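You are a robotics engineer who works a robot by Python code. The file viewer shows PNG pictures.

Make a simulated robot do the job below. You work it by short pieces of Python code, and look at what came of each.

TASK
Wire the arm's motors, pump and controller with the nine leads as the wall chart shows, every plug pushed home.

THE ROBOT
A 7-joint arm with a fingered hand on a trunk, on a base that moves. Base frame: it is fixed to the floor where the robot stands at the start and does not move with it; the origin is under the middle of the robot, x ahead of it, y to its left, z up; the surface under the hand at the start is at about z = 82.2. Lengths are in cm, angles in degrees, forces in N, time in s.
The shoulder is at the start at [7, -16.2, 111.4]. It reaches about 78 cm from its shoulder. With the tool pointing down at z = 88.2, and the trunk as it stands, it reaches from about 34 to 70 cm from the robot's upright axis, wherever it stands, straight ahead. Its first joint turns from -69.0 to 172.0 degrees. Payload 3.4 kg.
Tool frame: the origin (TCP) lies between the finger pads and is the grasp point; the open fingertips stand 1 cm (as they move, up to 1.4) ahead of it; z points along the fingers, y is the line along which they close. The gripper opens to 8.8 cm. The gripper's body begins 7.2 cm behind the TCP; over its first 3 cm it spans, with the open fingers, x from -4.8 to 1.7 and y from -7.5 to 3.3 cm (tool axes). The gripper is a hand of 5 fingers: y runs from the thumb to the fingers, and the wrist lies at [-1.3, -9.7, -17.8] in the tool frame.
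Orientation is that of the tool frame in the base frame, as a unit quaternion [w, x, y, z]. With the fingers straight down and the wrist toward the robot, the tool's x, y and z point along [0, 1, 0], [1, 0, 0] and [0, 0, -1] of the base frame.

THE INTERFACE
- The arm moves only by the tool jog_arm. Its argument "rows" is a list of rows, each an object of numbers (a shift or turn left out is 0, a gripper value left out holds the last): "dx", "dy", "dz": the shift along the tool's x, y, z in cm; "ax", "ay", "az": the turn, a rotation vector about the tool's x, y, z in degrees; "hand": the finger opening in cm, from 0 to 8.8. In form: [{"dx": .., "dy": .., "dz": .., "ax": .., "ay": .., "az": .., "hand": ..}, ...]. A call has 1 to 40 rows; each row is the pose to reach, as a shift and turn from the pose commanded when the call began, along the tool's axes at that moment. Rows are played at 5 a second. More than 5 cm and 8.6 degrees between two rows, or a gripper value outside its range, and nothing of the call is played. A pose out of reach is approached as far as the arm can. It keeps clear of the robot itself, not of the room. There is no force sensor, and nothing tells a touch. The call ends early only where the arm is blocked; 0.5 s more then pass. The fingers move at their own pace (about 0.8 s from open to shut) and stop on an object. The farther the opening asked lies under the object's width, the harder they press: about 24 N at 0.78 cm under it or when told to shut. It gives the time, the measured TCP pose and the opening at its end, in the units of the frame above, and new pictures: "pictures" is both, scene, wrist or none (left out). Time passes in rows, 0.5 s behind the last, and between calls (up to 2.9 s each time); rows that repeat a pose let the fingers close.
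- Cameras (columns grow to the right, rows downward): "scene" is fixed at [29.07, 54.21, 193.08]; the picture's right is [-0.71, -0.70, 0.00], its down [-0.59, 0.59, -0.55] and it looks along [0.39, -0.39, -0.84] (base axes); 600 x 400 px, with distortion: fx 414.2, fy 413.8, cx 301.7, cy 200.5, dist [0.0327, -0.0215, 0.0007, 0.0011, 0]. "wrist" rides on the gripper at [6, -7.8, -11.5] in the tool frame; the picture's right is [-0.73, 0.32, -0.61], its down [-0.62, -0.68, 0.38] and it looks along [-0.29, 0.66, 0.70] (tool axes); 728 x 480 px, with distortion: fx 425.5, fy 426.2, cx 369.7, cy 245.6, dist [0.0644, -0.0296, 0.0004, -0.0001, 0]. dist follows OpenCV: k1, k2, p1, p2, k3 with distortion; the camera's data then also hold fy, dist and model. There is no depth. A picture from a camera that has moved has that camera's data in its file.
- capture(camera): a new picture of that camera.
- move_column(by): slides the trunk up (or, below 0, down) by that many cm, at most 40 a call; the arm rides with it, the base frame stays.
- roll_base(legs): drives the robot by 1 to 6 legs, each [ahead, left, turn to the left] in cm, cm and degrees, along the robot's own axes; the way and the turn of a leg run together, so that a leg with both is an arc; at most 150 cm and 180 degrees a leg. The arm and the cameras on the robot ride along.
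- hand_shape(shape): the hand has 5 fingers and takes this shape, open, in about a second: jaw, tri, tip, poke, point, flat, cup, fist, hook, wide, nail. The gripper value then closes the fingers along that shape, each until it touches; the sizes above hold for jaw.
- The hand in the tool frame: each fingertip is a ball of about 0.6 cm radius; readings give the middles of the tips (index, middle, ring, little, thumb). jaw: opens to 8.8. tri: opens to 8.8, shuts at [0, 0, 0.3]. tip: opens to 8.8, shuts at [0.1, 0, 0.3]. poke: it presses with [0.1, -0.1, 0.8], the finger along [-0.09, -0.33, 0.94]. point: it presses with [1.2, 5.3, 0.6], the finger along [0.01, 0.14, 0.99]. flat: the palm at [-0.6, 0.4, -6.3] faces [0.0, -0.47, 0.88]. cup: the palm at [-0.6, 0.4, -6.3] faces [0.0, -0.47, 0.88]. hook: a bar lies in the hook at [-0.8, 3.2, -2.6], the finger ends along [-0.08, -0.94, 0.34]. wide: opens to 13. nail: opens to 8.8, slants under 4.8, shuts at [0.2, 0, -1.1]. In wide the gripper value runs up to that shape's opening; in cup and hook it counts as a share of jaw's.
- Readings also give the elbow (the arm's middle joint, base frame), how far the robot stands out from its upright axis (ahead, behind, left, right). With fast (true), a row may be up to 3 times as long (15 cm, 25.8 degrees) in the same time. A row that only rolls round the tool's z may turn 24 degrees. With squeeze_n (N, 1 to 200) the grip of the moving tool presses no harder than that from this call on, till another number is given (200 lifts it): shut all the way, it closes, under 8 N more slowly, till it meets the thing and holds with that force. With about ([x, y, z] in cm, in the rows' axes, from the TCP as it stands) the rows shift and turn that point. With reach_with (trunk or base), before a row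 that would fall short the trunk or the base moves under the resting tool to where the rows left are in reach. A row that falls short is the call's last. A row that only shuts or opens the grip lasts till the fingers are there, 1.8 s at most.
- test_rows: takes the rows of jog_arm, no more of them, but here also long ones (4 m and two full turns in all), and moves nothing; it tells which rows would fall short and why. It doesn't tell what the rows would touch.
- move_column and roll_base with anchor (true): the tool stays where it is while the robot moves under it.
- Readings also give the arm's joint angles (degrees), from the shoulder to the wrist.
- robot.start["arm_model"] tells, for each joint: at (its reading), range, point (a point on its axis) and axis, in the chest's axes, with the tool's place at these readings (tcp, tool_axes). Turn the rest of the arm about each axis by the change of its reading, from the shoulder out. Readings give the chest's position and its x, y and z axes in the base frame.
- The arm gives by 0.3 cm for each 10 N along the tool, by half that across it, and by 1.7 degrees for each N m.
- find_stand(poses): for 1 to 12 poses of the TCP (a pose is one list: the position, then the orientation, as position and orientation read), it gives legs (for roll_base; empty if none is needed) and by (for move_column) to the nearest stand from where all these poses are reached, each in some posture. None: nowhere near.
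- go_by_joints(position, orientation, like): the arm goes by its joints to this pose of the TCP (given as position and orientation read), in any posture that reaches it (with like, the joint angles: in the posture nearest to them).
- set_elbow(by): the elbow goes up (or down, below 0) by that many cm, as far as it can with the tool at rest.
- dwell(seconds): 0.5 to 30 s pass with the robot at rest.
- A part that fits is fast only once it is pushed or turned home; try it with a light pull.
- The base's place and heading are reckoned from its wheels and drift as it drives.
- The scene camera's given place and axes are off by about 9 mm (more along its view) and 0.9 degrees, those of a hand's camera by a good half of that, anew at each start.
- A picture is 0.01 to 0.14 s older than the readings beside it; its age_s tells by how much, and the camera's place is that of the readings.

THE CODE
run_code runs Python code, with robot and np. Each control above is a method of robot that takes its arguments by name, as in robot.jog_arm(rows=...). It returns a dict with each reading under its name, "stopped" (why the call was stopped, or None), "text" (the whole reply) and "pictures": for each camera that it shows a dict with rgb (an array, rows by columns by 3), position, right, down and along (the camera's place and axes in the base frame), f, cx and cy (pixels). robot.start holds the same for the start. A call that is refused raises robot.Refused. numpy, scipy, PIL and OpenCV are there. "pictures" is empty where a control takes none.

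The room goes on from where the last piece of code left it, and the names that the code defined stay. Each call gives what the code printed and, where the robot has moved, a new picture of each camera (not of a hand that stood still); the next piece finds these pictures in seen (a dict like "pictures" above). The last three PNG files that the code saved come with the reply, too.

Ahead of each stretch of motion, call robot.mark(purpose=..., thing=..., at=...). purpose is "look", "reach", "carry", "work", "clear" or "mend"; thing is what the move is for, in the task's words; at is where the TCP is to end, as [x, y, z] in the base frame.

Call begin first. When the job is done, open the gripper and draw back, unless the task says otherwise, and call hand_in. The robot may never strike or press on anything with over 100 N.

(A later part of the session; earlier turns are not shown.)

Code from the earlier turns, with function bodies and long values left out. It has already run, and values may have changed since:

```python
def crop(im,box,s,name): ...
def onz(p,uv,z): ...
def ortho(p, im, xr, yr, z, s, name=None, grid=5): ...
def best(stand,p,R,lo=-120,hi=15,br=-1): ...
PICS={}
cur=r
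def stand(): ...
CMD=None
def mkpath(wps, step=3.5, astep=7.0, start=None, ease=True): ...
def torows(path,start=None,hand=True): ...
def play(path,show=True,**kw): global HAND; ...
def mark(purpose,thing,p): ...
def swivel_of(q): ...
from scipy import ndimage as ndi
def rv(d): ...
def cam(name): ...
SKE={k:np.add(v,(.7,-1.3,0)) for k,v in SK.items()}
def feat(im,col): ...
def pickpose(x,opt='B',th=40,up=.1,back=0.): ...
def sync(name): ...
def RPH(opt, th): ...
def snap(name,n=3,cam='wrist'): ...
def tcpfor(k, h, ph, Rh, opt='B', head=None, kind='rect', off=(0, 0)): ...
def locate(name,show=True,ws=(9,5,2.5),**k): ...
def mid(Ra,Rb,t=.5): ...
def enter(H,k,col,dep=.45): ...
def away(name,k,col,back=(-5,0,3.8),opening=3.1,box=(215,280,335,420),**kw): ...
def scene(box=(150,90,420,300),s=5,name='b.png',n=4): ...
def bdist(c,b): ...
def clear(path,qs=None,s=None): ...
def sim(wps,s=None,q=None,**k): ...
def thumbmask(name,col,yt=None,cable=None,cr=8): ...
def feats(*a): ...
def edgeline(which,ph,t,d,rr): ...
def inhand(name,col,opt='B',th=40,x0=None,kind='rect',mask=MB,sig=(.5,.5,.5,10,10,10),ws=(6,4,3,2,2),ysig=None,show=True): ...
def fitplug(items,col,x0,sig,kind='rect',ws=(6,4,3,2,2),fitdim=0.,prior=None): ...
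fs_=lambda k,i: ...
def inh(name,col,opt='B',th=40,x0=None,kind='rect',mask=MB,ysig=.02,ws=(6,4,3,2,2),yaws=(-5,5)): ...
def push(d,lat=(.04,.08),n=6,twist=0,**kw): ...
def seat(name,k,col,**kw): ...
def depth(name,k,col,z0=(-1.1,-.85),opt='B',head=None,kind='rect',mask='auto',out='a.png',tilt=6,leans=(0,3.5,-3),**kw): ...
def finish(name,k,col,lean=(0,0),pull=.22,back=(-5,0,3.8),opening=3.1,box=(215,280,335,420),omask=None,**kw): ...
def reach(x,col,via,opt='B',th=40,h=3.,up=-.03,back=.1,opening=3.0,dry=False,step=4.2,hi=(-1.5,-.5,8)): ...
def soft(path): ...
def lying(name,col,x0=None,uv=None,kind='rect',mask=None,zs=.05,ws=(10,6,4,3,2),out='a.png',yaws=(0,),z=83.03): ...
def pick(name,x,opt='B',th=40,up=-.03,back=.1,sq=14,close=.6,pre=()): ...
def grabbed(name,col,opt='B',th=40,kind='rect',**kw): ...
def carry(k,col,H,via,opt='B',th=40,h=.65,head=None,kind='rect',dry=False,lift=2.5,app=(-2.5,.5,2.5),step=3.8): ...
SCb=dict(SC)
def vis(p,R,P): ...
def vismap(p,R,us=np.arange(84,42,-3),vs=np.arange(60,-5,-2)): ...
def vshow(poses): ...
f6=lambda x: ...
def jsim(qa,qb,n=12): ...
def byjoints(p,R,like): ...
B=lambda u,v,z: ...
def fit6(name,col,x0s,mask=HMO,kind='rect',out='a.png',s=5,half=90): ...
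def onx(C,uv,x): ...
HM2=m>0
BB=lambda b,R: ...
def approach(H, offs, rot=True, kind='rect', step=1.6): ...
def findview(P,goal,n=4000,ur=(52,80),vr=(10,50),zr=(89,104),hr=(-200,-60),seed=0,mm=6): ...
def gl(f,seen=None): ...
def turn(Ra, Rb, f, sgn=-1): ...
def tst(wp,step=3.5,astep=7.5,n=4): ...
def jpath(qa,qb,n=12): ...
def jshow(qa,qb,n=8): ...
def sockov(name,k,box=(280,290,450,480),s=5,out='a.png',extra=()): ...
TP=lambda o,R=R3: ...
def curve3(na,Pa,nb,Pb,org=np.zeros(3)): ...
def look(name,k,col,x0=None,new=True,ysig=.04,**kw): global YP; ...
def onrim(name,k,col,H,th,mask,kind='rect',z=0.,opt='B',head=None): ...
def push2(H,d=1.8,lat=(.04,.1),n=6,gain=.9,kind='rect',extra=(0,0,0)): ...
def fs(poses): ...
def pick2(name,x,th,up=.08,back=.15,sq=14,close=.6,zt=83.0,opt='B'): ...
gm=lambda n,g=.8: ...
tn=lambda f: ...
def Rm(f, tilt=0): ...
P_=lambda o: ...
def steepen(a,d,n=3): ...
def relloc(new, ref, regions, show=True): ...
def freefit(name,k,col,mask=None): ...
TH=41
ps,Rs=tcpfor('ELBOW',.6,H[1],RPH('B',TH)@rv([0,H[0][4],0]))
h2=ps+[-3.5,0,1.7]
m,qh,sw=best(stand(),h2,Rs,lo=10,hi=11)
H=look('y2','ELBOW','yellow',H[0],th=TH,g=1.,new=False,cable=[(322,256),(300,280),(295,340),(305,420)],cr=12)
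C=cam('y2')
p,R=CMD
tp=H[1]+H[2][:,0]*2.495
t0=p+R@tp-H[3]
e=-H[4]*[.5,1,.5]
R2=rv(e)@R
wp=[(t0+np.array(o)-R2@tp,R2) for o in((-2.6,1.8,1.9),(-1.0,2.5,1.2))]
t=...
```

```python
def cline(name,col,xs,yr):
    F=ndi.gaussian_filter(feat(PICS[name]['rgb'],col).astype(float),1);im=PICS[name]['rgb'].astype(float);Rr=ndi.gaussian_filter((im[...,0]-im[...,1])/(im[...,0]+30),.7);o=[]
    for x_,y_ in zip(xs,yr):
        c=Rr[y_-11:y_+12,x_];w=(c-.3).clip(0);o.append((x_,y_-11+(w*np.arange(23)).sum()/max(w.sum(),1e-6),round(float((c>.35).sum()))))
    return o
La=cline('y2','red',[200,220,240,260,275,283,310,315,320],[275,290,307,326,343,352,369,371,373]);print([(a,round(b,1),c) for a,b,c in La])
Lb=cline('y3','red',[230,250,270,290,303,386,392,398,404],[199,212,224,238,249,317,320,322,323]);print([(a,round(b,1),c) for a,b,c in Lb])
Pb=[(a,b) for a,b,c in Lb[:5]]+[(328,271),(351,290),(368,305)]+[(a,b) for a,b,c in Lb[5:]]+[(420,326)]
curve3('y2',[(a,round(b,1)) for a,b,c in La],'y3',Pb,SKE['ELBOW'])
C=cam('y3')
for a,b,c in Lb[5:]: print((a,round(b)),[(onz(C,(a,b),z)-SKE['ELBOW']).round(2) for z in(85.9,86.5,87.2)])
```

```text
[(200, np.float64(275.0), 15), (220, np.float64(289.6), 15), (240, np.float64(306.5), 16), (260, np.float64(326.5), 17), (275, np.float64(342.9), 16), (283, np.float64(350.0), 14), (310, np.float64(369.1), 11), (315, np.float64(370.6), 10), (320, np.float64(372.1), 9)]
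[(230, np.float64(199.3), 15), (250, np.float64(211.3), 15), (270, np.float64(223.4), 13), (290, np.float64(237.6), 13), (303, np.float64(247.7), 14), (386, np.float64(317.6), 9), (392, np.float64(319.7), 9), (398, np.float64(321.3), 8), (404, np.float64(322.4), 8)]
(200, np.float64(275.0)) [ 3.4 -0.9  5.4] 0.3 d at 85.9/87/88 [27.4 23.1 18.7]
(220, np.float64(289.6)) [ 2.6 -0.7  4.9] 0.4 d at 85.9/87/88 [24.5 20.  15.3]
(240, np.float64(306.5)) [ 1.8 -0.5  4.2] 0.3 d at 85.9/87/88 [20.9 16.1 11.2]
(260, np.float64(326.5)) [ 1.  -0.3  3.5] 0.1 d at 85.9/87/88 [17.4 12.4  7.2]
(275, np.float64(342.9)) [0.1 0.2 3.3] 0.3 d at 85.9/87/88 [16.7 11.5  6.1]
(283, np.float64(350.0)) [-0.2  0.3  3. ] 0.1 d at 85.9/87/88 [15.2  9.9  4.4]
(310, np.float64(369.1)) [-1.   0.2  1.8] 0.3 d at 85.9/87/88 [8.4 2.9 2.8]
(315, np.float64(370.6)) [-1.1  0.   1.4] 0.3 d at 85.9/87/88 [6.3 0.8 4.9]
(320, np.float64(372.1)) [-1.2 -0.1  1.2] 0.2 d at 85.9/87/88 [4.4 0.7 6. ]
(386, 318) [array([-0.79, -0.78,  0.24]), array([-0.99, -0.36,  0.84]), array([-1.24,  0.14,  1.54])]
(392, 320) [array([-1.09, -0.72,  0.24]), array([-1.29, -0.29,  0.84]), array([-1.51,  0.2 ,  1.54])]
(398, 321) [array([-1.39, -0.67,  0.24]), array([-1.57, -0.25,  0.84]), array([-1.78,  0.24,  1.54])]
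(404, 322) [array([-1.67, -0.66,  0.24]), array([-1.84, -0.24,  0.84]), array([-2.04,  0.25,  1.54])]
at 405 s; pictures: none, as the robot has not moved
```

```python
CB=[(322,256),(316,280),(322,330),(345,390)]
H=look('y3','ELBOW','yellow',H[0],th=TH,g=1.,new=False,cable=CB,cr=13)
approach(H,[(-.15,2.1,.45),(0,1.,.38),(0,0,.38)],rot=False);snap('y4');locate('y4');print(cur['joint angles']);crop(gm('y4',.7),(290,240,420,400),7,'b.png')
```

```text
y3 inhand [ 0.27 -0.01 -0.1  -3.05 -0.65 -0.43] (85, 0.44) starts [(-0.3, 84, 0.428), (-0.4, 85, 0.44), (-0.2, 84, 0.451)]
  tip-socket [-1.06  2.57  1.23] tilt [ 0.49 -0.27  1.8 ]
  yt 345 tcp-cmd [ 0.04 -0.02 -0.01] fingers [-1.08  1.38  3.93] [-1.22  3.82  4.06] chest [0.0004, -0.001]
t 406.4 p [80.43 37.56 88.97] w 1.09 q [2.9, 0.1, 0.2, 76.7, -60.5, -71.9, 154.6] stop None
  err [ 0.12 -0.02 -0.01] [-0.01  0.23  0.11]
  y4 244 med 0.16 [ 0.07 -0.01  0.01  0.04 -0.1   0.06] +- [0.01 0.01 0.02]
[2.9, 0.1, 0.2, 76.7, -60.5, -71.9, 154.6]
at 406 s; pictures: scene, wrist, a.png, b.png
```

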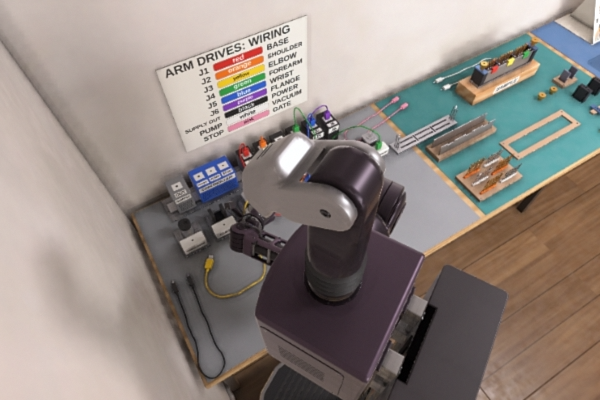

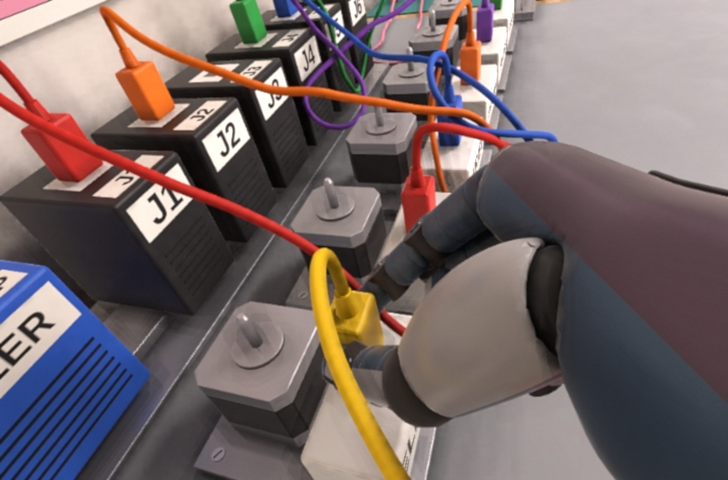

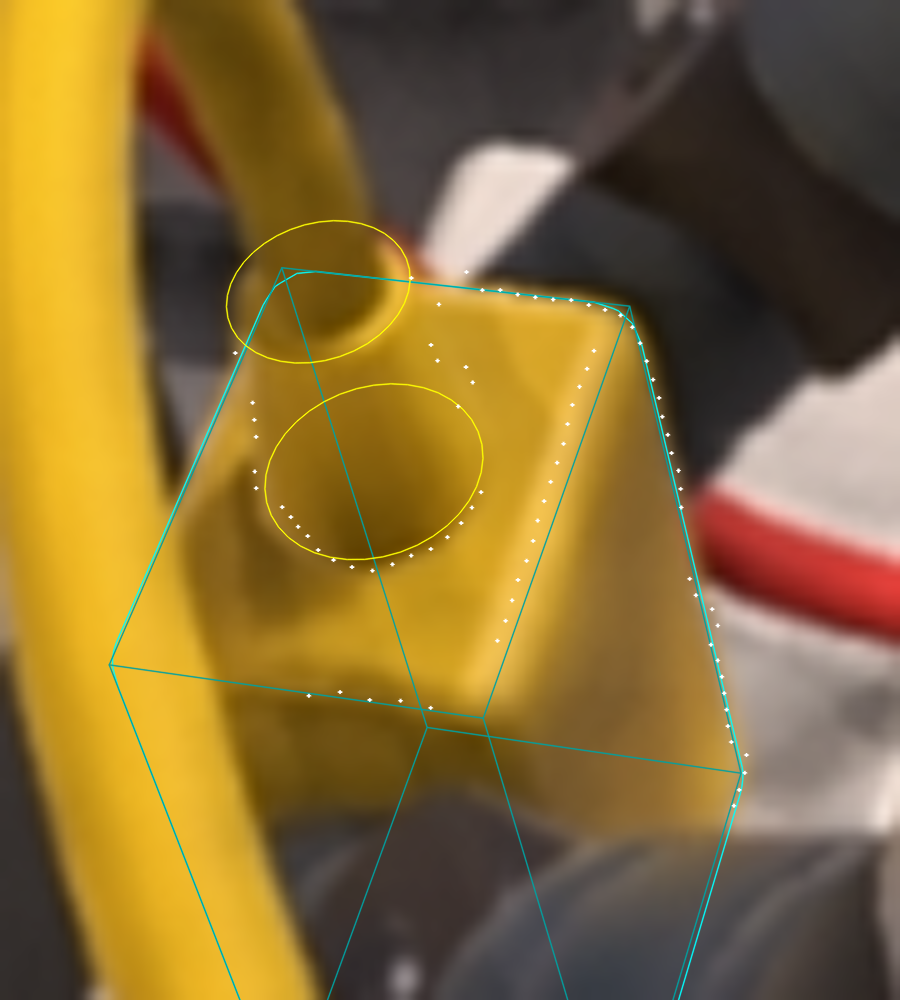

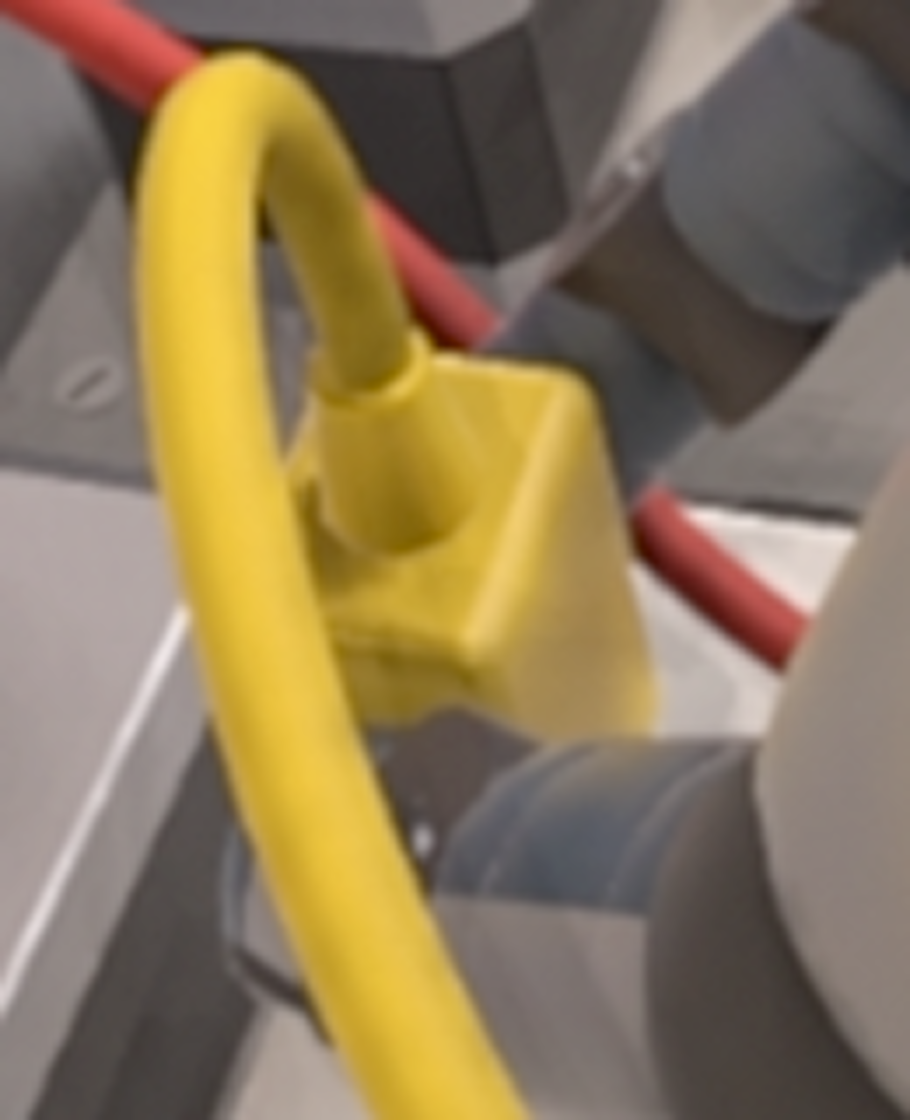

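```python
CB=[(324,256),(319,280),(326,330),(350,390)]
H=look('y4','ELBOW','yellow',H[0],th=TH,g=1.,new=False,cable=CB,cr=13,yt=345);FREE=PICS['y4']['fit'][0]-CMD[0]
if np.abs(H[3][:2]).max()<.25 and np.abs(H[4]).max()<3:
    enter(H,'ELBOW','yellow',dep=.5);H=look('y5','ELBOW','yellow',H[0],th=TH,g=1.,cable=CB,cr=13,yt=344);print(PICS['y5']['fit'][0]-CMD[0]-FREE)
```

```text
y4 inhand [ 0.27 -0.02 -0.11 -1.96 -0.08  0.91] (80, 0.338) starts [(0.9, 80, 0.338), (0.6, 81, 0.397), (1.1, 77, 0.295)]
  tip-socket [ 0.17 -0.1   0.38] tilt [-0.8  -0.73  0.51]
  yt 345 tcp-cmd [ 0.18 -0.07 -0.  ] fingers [ 0.01 -1.33  3.05] [0.04 1.25 3.26] chest [0.0004, -0.0011]
t 407.5 p [80.07 37.7  88.32] w 1.09 q [2.9, -0.2, -0.1, 74.8, -61.5, -71.3, 156.6] stop None
  err [-0.08  0.02  0.22] [-0.03 -0.18 -0.05]
  y5 226 med 0.18 [ 0.05 -0.05 -0.04  0.01  0.02  0.09] +- [0.01 0.01 0.02]
y5 inhand [ 0.15 -0.02 -0.15 -0.29  3.85  2.49] (77, 0.229) starts [(2.5, 77, 0.229), (1.9, 79, 0.324), (3.2, 73, 0.306)]
  tip-socket [ 0.03 -0.08 -0.2 ] tilt [-2.54 -4.89 -1.2 ]
  yt 344 tcp-cmd [-0.01 -0.07  0.16] fingers [-0.36 -1.23  2.34] [-0.32  1.35  2.55] chest [-0.0003, -0.001]
[-0.2   0.    0.17]
at 408 s; pictures: scene, wrist, a.png
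```

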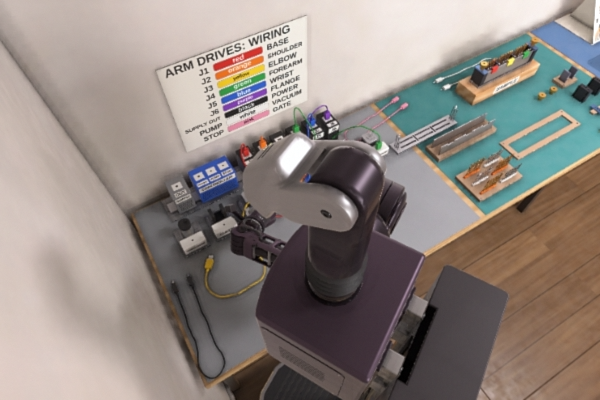

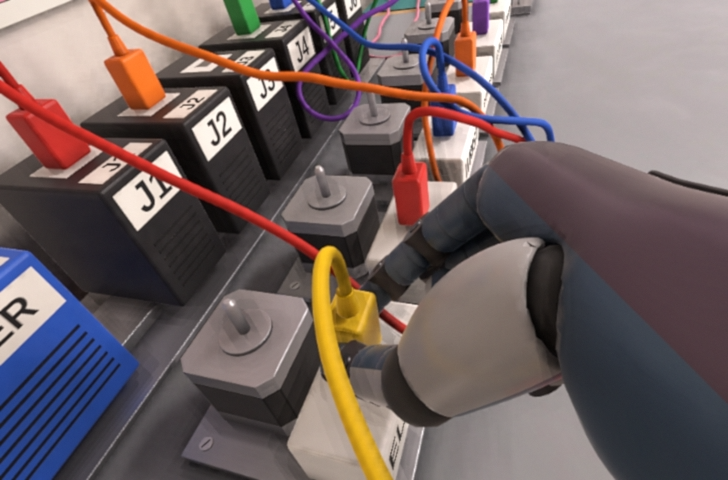

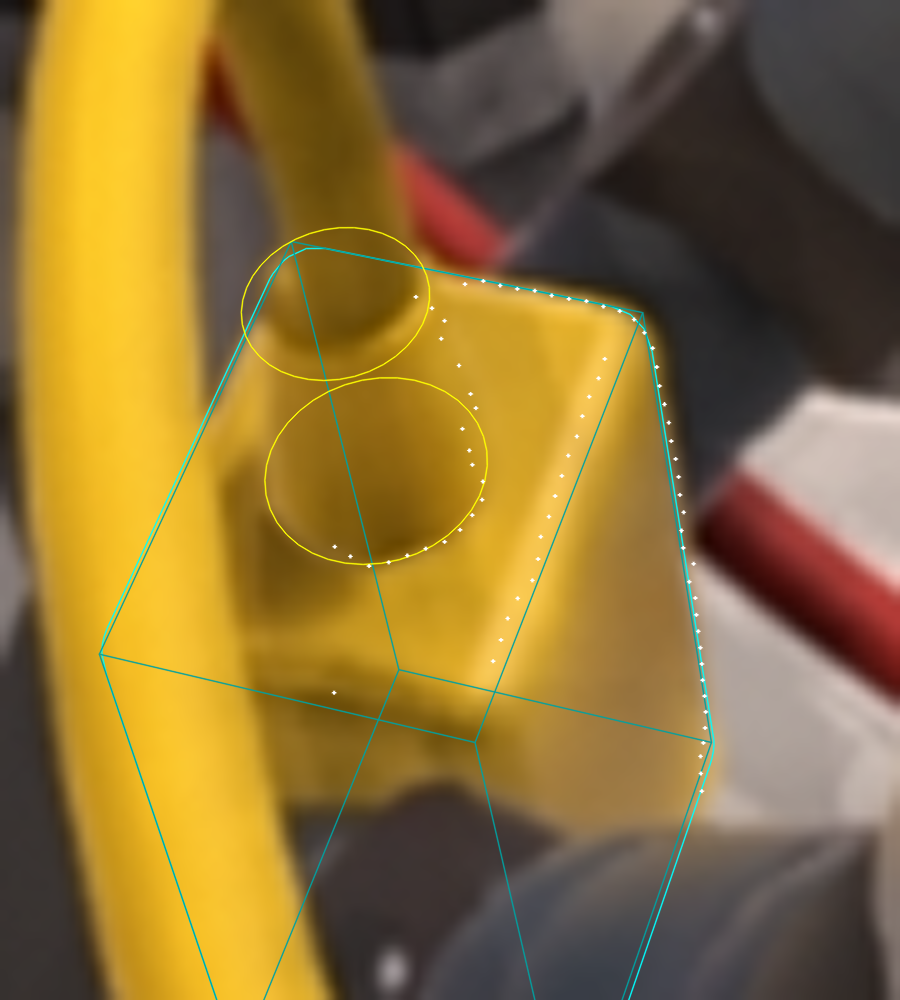

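```python
H2=H[:4]+(np.array([-1.,-5.5,0]),)
push2(H2,.45,lat=(.1,.05),n=3)
H=look('y6','ELBOW','yellow',H[0],th=TH,g=1.,cable=CB,cr=13,yt=344);print(PICS['y6']['fit'][0]-CMD[0]-FREE)
if H[3][2]<-.35:
    H2=H[:4]+(H[4]*[.4,.8,0],);push2(H2,1.35,lat=(.04,.06),n=5);snap('y7');mk=thumbmask('y7','yellow',343,CB,13)[0];seat('y7','ELBOW','yellow',z0=(-1.1,-.85,-.6),g=1.,mask=mk)
```

```text
t 408.4 p [80.41 37.64 87.9 ] w 0.95 q [4.2, -0.2, 1.8, 75.7, -56.8, -72.2, 150.1] stop None
  err [-0.02 -0.02  0.21] [ 0.03 -0.34  0.11]
  y6 220 med 0.14 [ 0.01 -0.07  0.05  0.05  0.02  0.03] +- [0.01 0.01 0.02]
y6 inhand [ 0.14 -0.01 -0.14 -1.93  2.48 -1.81] (76, 0.3) starts [(-0.7, 75, 0.34), (-1.8, 76, 0.3), (-0.6, 75, 0.33)]
  tip-socket [-0.04  0.08 -0.54] tilt [2.92 1.16 0.35]
  yt 344 tcp-cmd [-0.06 -0.12  0.25] fingers [-0.1  -1.19  2.06] [-0.1   1.16  2.27] chest [-0.0005, -0.0007]
[-0.24 -0.05  0.25]
t 409.7 p [80.31 37.72 87.13] w 0.96 q [5.4, -0.3, 1.0, 71.0, -59.6, -71.2, 154.0] stop None
  err [-0.13 -0.08  0.79] [-0.19 -0.66  0.15]
  y7 203 med 0.16 [ 0.09 -0.    0.07  0.08  0.01  0.03] +- [0.01 0.01 0.02]
  load [-0.28 -0.07  0.87] fingers [-0.01 -1.16  1.33] [-0.07  1.14  1.54] chest [-0.0027, -0.0002]
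y7 ELBOW seated [-0.01 -0.   -1.07 -1.3   0.67 -0.59] (77, 0.277) [(-1.12, 77, 0.302), (-1.37, 75, 0.299), (-1.1, 71, 0.267), (-1.15, 76, 0.317), (-1.38, 71, 0.281), (-1.08, 74, 0.275), (-1.14, 72, 0.362), (-1.18, 64, 0.195), (-1.07, 77, 0.277)]
at 410 s; pictures: scene, wrist, a.png
```

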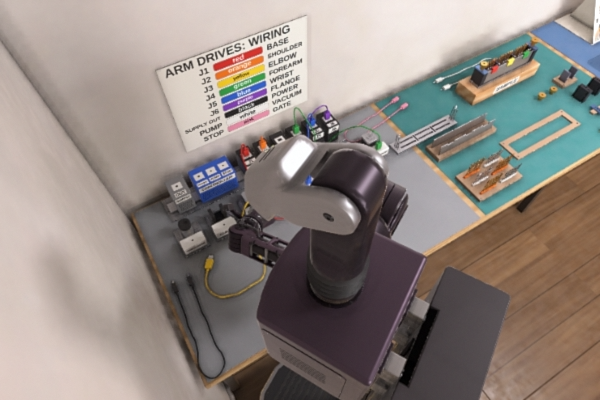

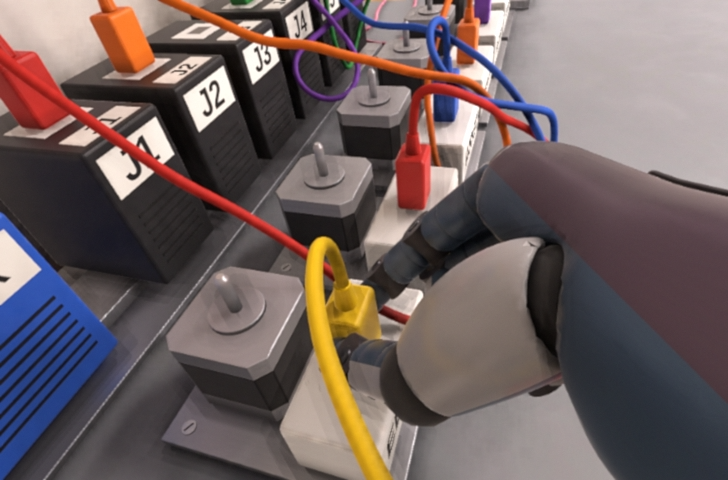

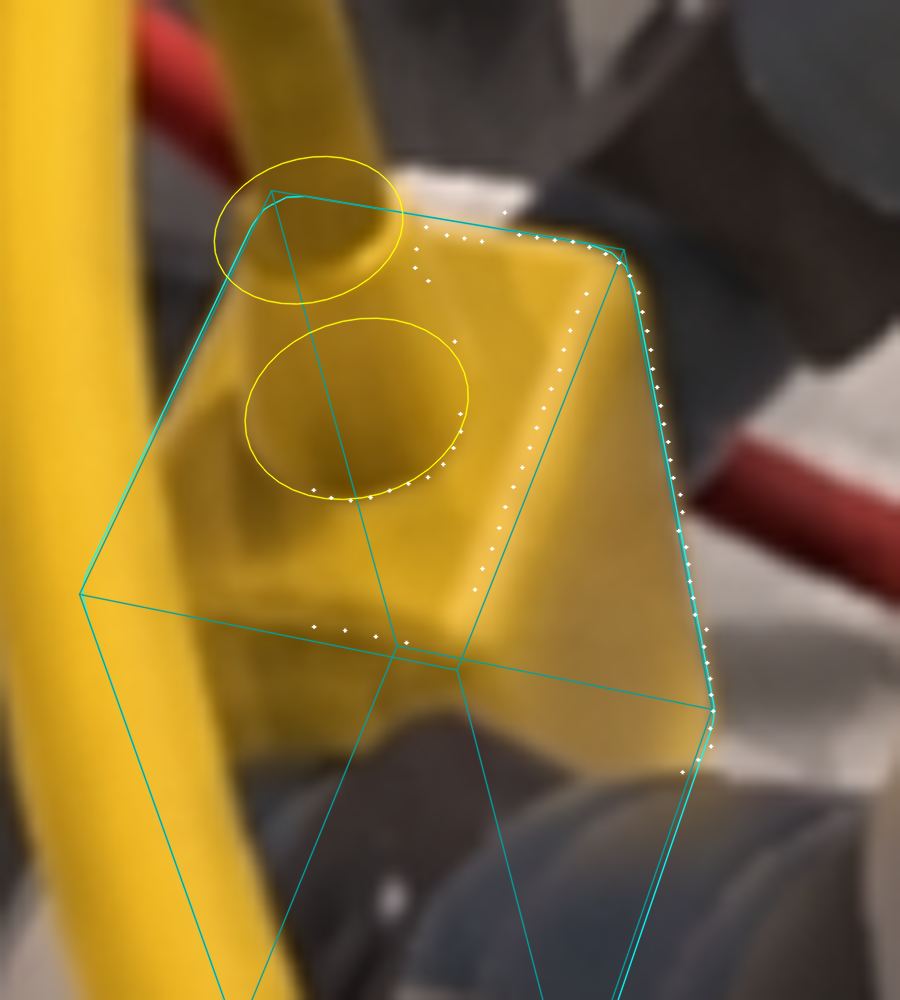

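```python
p,R=CMD;print(robot.test_rows(rows=torows(mkpath([(p+[0,0,1.3],R),(p+[-4,0,4.4],R)],1.5,5),hand=False))['text'].split('\n')[0])
finish('y7','ELBOW','yellow',lean=(0,.05),pull=.35,g=1.,back=(-4,0,3.1))
im=scene((180,235,270,320),11,'b.png',n=8);ortho(SCb,((im/255)**.8*255),(50,80),(44,73),83.4,30,'c.png',grid=2)
```

```text
every row is in reach
t 410.5 p [80.26 37.74 87.45] w 0.92 q [4.4, -0.6, 1.4, 74.1, -58.6, -72.4, 151.4] stop None
  err [ 0.1  -0.03 -0.26] [-0.05  0.33 -0.13]
  pull [-0.08  0.04 -0.25]
t 412.4 p [76.14 37.68 90.77] w 3.11 q [-3.7, -1.3, -1.8, 90.1, -57.7, -79.0, 146.3] stop None
  err [-0.02 -0.09 -0.04] [0.02 0.24 0.03]
  y7z 278 med 0.17 [ 0.09  0.08  0.01  0.08 -0.01  0.09] +- [0.02 0.01 0.03]
  load [-0.15 -0.03 -0.04] fingers [-4.32 -2.09  4.83] [-4.24  2.39  4.88] chest [-0.0001, -0.0011]
y7z ELBOW seated [ 0.01  0.01 -1.15 -0.74 -0.55  0.68] (176, 0.212) [(-1.15, 176, 0.231), (-1.15, 176, 0.214), (-1.15, 176, 0.231), (-1.15, 176, 0.212)]
at 412 s; pictures: scene, wrist, a.png, b.png, c.png
```

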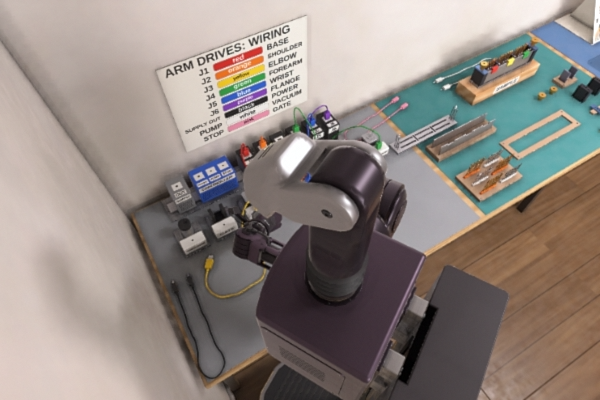

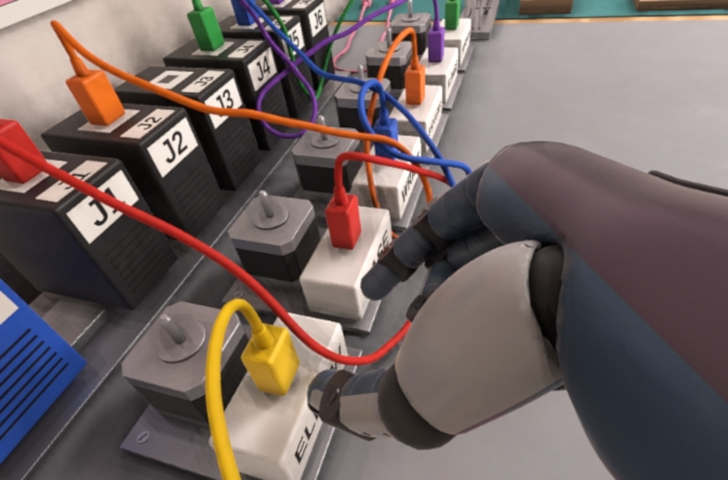

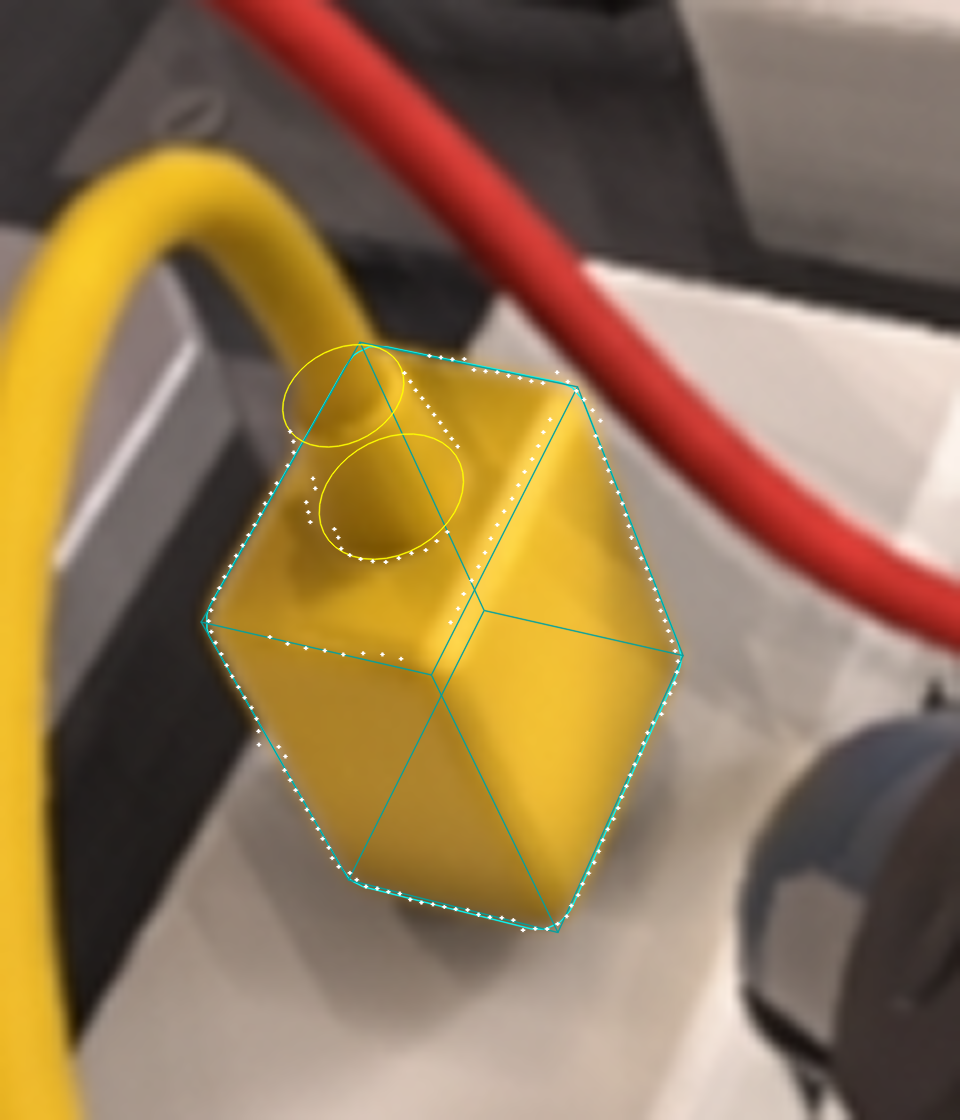

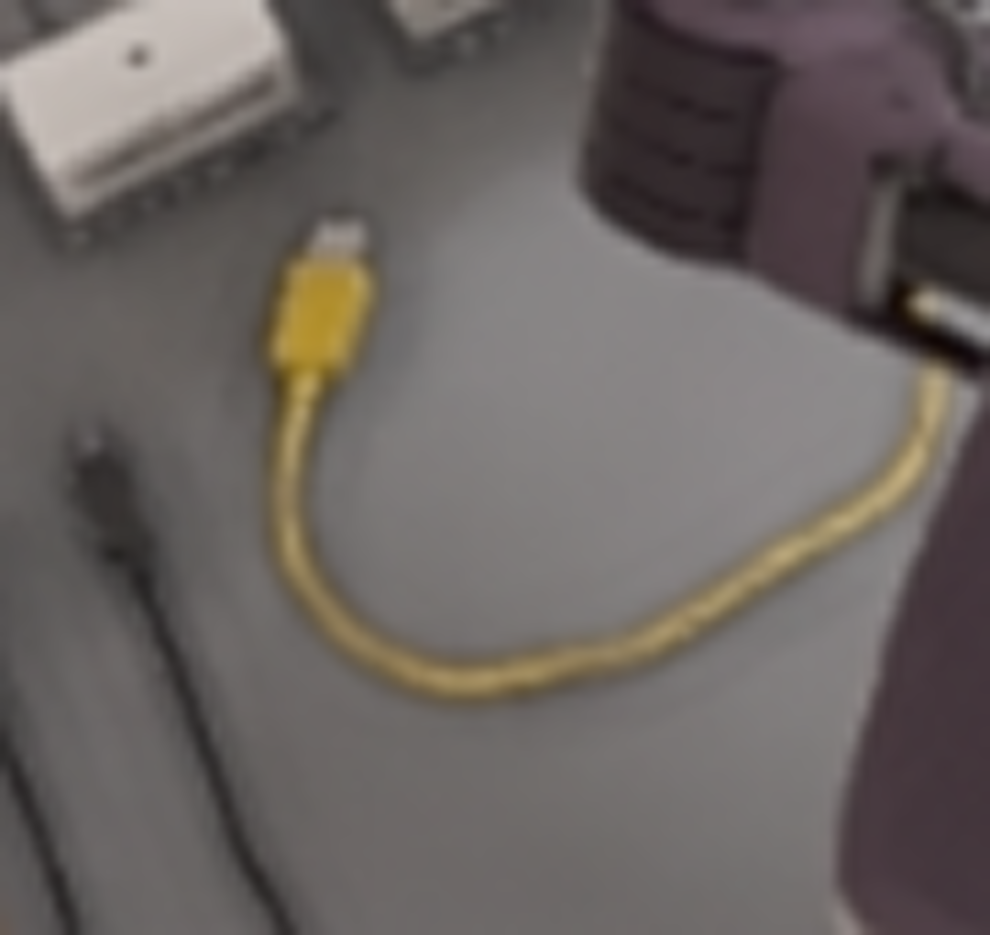

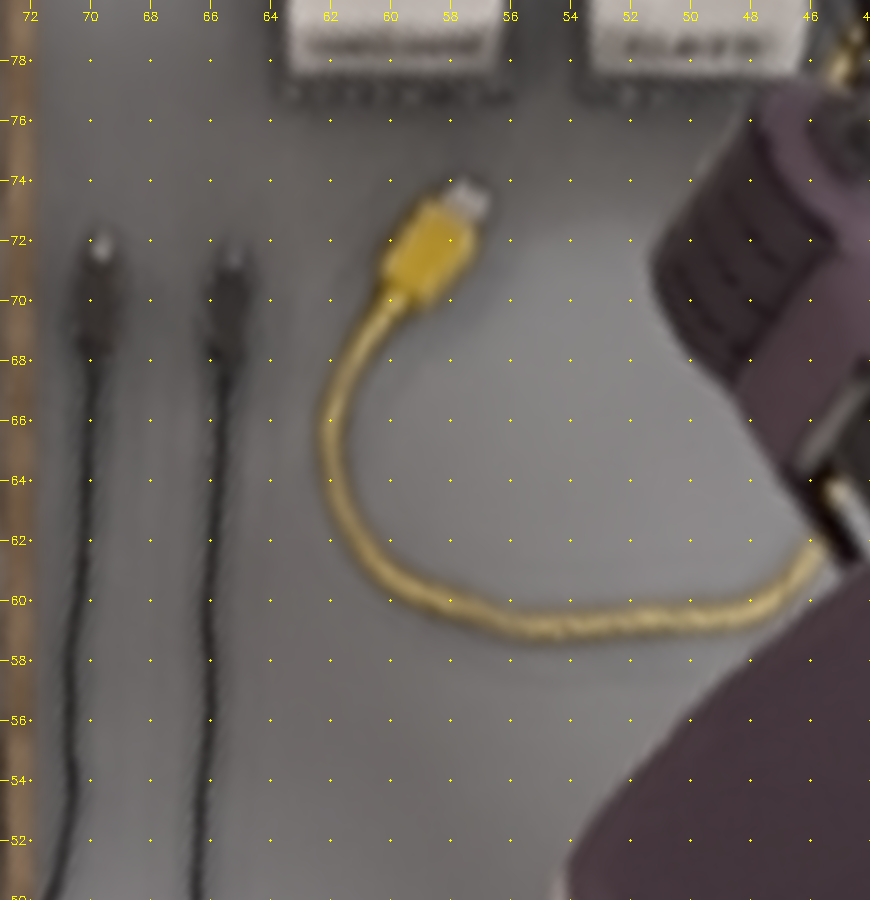

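```python
sync('y7z');p,R=CMD
xy_=np.array([72.6,57.6,83.03,-33]);pg,Rg=pickpose(xy_,'B',41,0,.1)
for sw_ in(0,-15,-30,-45):
    m,qh,sw=best(stand(),pg+[0,0,3.2],Rg,lo=sw_,hi=sw_+1);print(sw_,round(float(m)),qh.round(),P_(jpath(cur['joint angles'],qh,7)))
tn=lambda f:turn(R,Rg,f,sgn=1)
wp=[((74,40,91.5),tn(.2)),((72.5,46,91.5),tn(.5)),((72,53,89.5),tn(.82)),(pg+[0,0,3.8],Rg),(pg+[0,0,3.],Rg)]
tst(wp,4,8,4)
```

```text
0 23 [ -1.   0. -22.  83. -41. -43.  -0.] [(76.3, 37.8, 90.9), (76.3, 41.6, 89.4), (75.8, 45.0, 88.2), (75.0, 48.1, 87.2), (74.2, 50.7, 86.5), (73.4, 53.1, 86.2), (72.8, 55.3, 86.2), (72.4, 57.7, 86.4)]
-15 31 [  4.   8. -34.  83. -39. -50.  11.] [(76.3, 37.8, 90.9), (76.7, 42.0, 89.9), (76.6, 45.7, 89.0), (75.9, 49.0, 88.2), (75.0, 51.7, 87.6), (74.1, 53.9, 87.1), (73.2, 55.9, 86.7), (72.4, 57.7, 86.4)]
-30 25 [ 10.  15. -47.  83. -35. -56.  22.] [(76.3, 37.8, 90.9), (77.3, 42.7, 90.5), (77.3, 47.1, 90.0), (76.7, 50.6, 89.4), (75.8, 53.4, 88.8), (74.6, 55.4, 88.1), (73.5, 56.8, 87.3), (72.4, 57.7, 86.4)]
-45 19 [ 18.  21. -62.  83. -29. -62.  32.] [(76.3, 37.8, 90.9), (77.8, 43.8, 91.1), (78.0, 49.0, 91.1), (77.3, 53.2, 90.8), (76.1, 56.1, 90.2), (74.7, 57.7, 89.2), (73.4, 58.2, 87.9), (72.4, 57.7, 86.4)]
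sim: 23 rows worst 0.0 0.0 min margin 0.0 max step 6.0 end [ 33.  25. -87.  83. -20. -69.  50.] -69
clear: {}
every row is in reach
  best margins [5, 7, 9, 13, 17, 22, 24, 27, 30, 29, 30, 31]
   [ -5.   2.  -6.  91. -57. -81. 145.] -3
   [ -8.   7. -16.  94. -61. -81. 131.] -8
   [ -7.  15. -30.  95. -62. -81. 113.] -18
   [  1.  24. -47.  96. -55. -81.  91.] -34
   [ 16.  29. -68.  95. -40. -80.  72.] -53
   [ 29.  26. -81.  89. -25. -74.  55.] -64
at 412 s; pictures: scene, wrist
```

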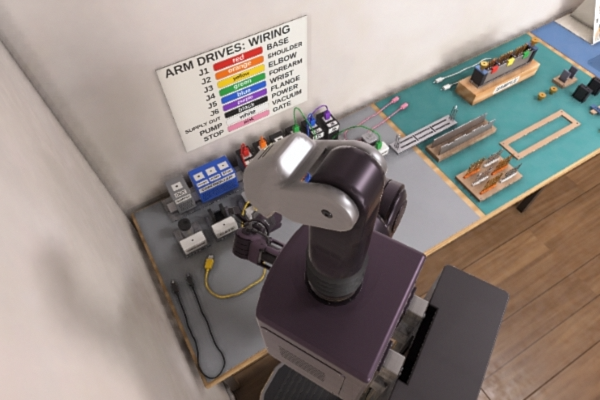

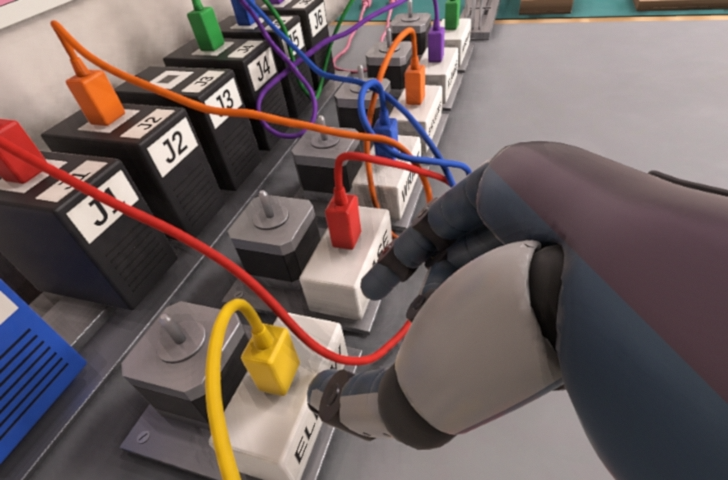

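```python
wp=[((74,40,91),tn(.2)),((72.5,46,90.5),tn(.5)),((72,53,88.8),tn(.82)),(pg+[0,0,3.6],Rg),(pg+[0,0,3.],Rg)]
t=robot.test_rows(rows=torows(mkpath(wp+[(pg,Rg)],4,8),hand=False))['text'].split('\n')[0];print(t)
if t.startswith('every'):
    mark('reach','other yellow lead plug',pg);play(soft(mkpath(wp,4,8)));snap('y8');locate('y8');print(cur['joint angles']);x=lying('y8','yellow',xy_,mask=HM2,yaws=(0,-5,5),zs=.3)
```

```text
every row is in reach
t 417.6 p [72.41 57.89 86.09] w 3.11 q [9.2, 14.2, -46.1, 82.7, -35.5, -55.9, 20.9] stop None
  err [ 0.04  0.14 -0.14] [-0.37 -0.   -0.19]
[9.2, 14.2, -46.1, 82.7, -35.5, -55.9, 20.9]
y8 yellow [ 72.9   57.57  82.84 -38.27] (160, 0.163) [0.02 0.   0.01 0.18] [(-38, (160, 0.165)), (-38, (160, 0.166)), (-38, (160, 0.163))]
at 418 s; pictures: scene, wrist, a.png
```

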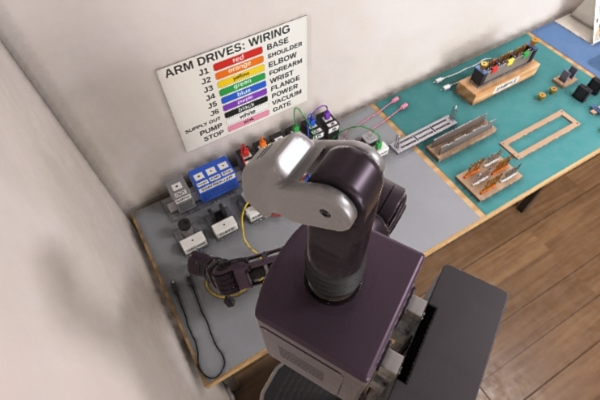

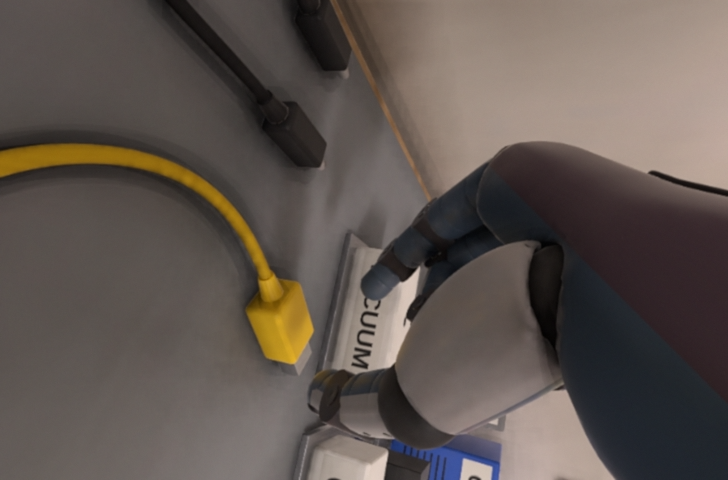

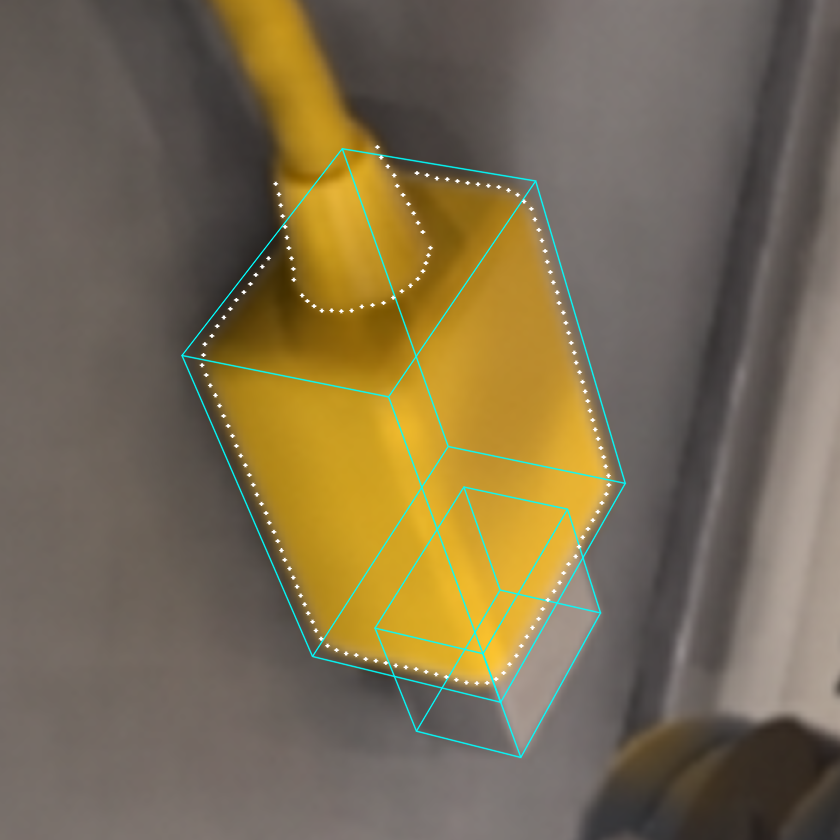

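```python
TH=41
ok=pick2('y8',x,TH,up=0,back=.15);YP=0;H=grabbed('y8g','yellow',th=TH);print(cur['joint angles'])
ps,Rs=tcpfor('J3',.6,H[1],RPH('B',TH)@rv([0,H[0][4],0]));print(ps)
p,R=CMD;hv=ps+[-5.5,0,3.3]
wp=[(p+[0,-.3,3],R),((73,52,93),turn(R,Rs,.15)),((76,42,99.5),turn(R,Rs,.45)),((81,31,102),turn(R,Rs,.75)),((86.5,23,100.5),turn(R,Rs,.96)),(hv,Rs)]
tst(wp,4,8,4)
wl=[(p+[0,-.3,3],R),(p+[-.5,-3,9],R)];o=sim(wl,step=4,astep=8);ql=o[-1][0]
for sw_ in(-15,0,10):
    m,qh,sw=best(stand(),hv,Rs,lo=sw_,hi=sw_+1);print(round(float(m)),qh.round(),P_(jpath(ql,qh,7)))
```

```text
t 418.7 p [72.49 57.73 83.18] w 3.11 q [10.0, 9.6, -44.8, 72.1, -41.9, -53.7, 29.2] stop None
  err [ 0.03 -0.05  0.04] [ 0.17 -0.14  0.17]
t 419.9 p [72.51 57.72 83.2 ] w 1.29 q [10.0, 9.7, -44.8, 72.2, -41.9, -53.7, 29.1] stop None
  tips [-0.02, 1.3, 0.33] [-0.05, -1.12, 0.2]
  shift [ 0.05 -0.06  0.06]
y8g inhand [ 0.2  -0.   -0.11  0.59  0.73  1.35] (100, 0.205) starts [(1.3, 100, 0.213), (1.4, 100, 0.205), (1.4, 100, 0.213)]
[10.0, 9.7, -44.8, 72.2, -41.9, -53.7, 29.1]
[95.9  20.36 94.73]
sim: 23 rows worst 0.0 0.0 min margin 0.0 max step 10.0 end [  3.  32.   3.  83. -25. -71. 141.] -42
clear: {}
every row is in reach
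  best margins [28, 27, 26, 26, 25, 24, 23, 22, 21, 22, 23, 28]
   [ 11.  13. -48.  81. -36. -60.  26.] -29
   [  7.  27. -50. 103. -38. -75.  48.] -40
   [ -1.  31. -38. 113. -44. -81.  71.] -41
   [-10.  28. -19. 116. -46. -81.  92.] -38
   [-10.  27.  -4. 112. -38. -81. 113.] -38
   [ -4.  30.   3.  99. -28. -79. 134.] -41
sim: 3 rows worst 0.0 0.0 min margin 8.6 max step 10.0 end [ 11.  24. -51. 101. -28. -72.  22.] -38
clear: {}
19 [  7.  16.  22.  83. -36. -62. 123.] [(72.0, 54.8, 92.1), (76.9, 52.7, 93.6), (81.4, 49.6, 95.0), (85.3, 45.4, 96.2), (88.4, 40.2, 97.2), (90.5, 34.2, 98.0), (91.2, 27.5, 98.2), (90.4, 20.4, 98.0)]
26 [ 12.   8.  33.  83. -42. -55. 113.] [(72.0, 54.8, 92.1), (77.8, 53.5, 94.7), (83.1, 50.6, 97.0), (87.5, 46.3, 98.9), (90.6, 40.8, 100.1), (92.3, 34.4, 100.4), (92.3, 27.4, 99.7), (90.4, 20.4, 98.0)]
26 [ 15.   3.  41.  83. -45. -50. 107.] [(72.0, 54.8, 92.1), (78.6, 53.9, 95.5), (84.4, 51.2, 98.6), (89.0, 46.7, 101.0), (92.2, 40.8, 102.2), (93.6, 34.1, 102.2), (93.0, 27.1, 100.8), (90.4, 20.4, 98.0)]
at 420 s; pictures: scene, wrist, b.png
```

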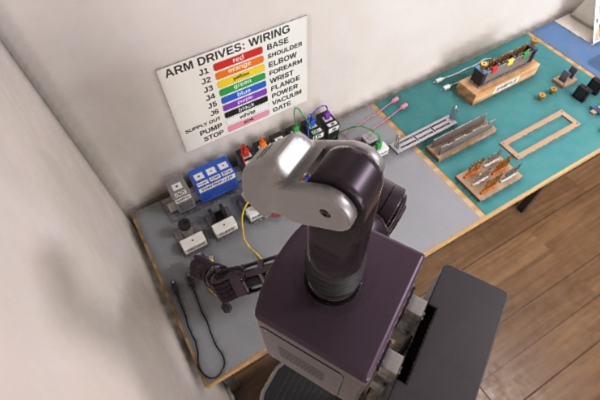

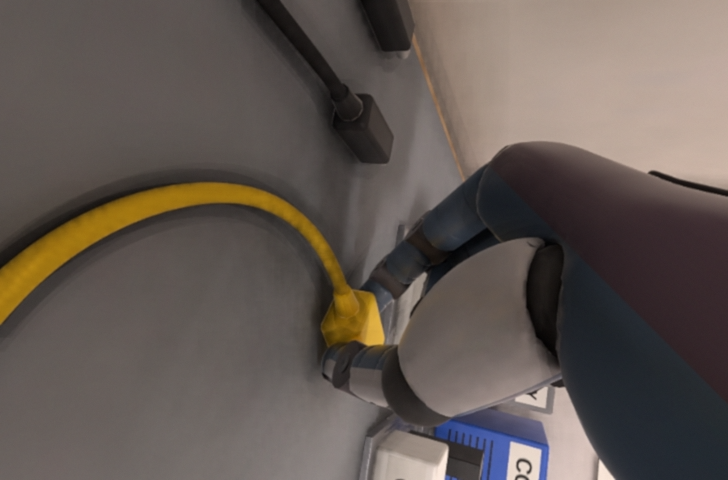

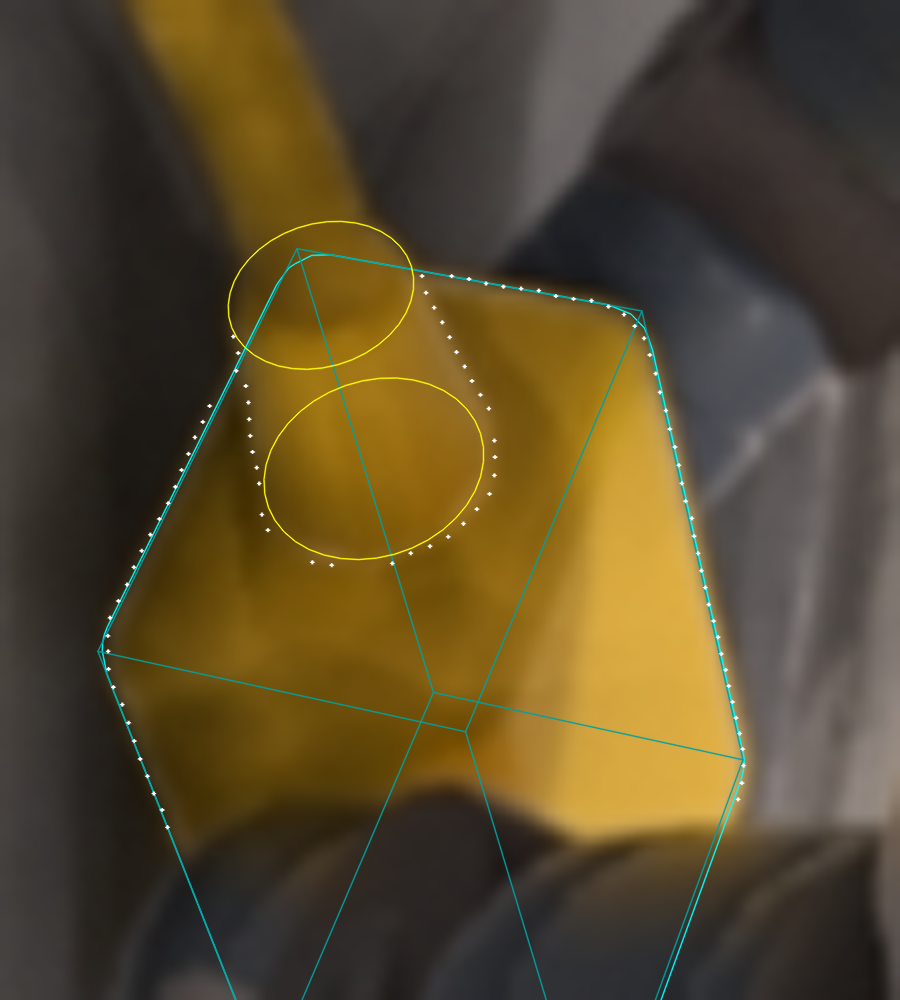

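```python
t=robot.test_rows(rows=torows(mkpath(wp+[(ps,Rs),(ps-[0,0,2.6],Rs)],4,8),hand=False))['text'];print(t[:600])
if t.startswith('every'):
    mark('carry','yellow lead plug to J3',ps);play(soft(mkpath(wp,4,8)));snap('y9');locate('y9');print(cur['joint angles']);crop(gm('y9',.7),(290,240,420,400),7,'b.png')
```

```text
every row is in reach
fingertips at the last pose, as now bent (base frame): [[97.9, -5.3, 91.9], [94.4, -2.7, 94.6], [93.2, -2.1, 93.9], [92.2, -1.7, 93.6], [98.4, -2.9, 92.0]]
t 425.9 p [90.4  20.4  98.03] w 1.18 q [7.9, 13.2, 25.4, 84.0, -38.3, -59.9, 120.3] stop None
  err [-0.    0.04  0.  ] [ 0.01 -0.21  0.32]
  y9 138 med 0.13 [ 0.02 -0.11 -0.1   0.04 -0.09 -0.09] +- [0.01 0.01 0.02]
[7.9, 13.2, 25.4, 84.0, -38.3, -59.9, 120.3]
at 426 s; pictures: scene, wrist, b.png
```

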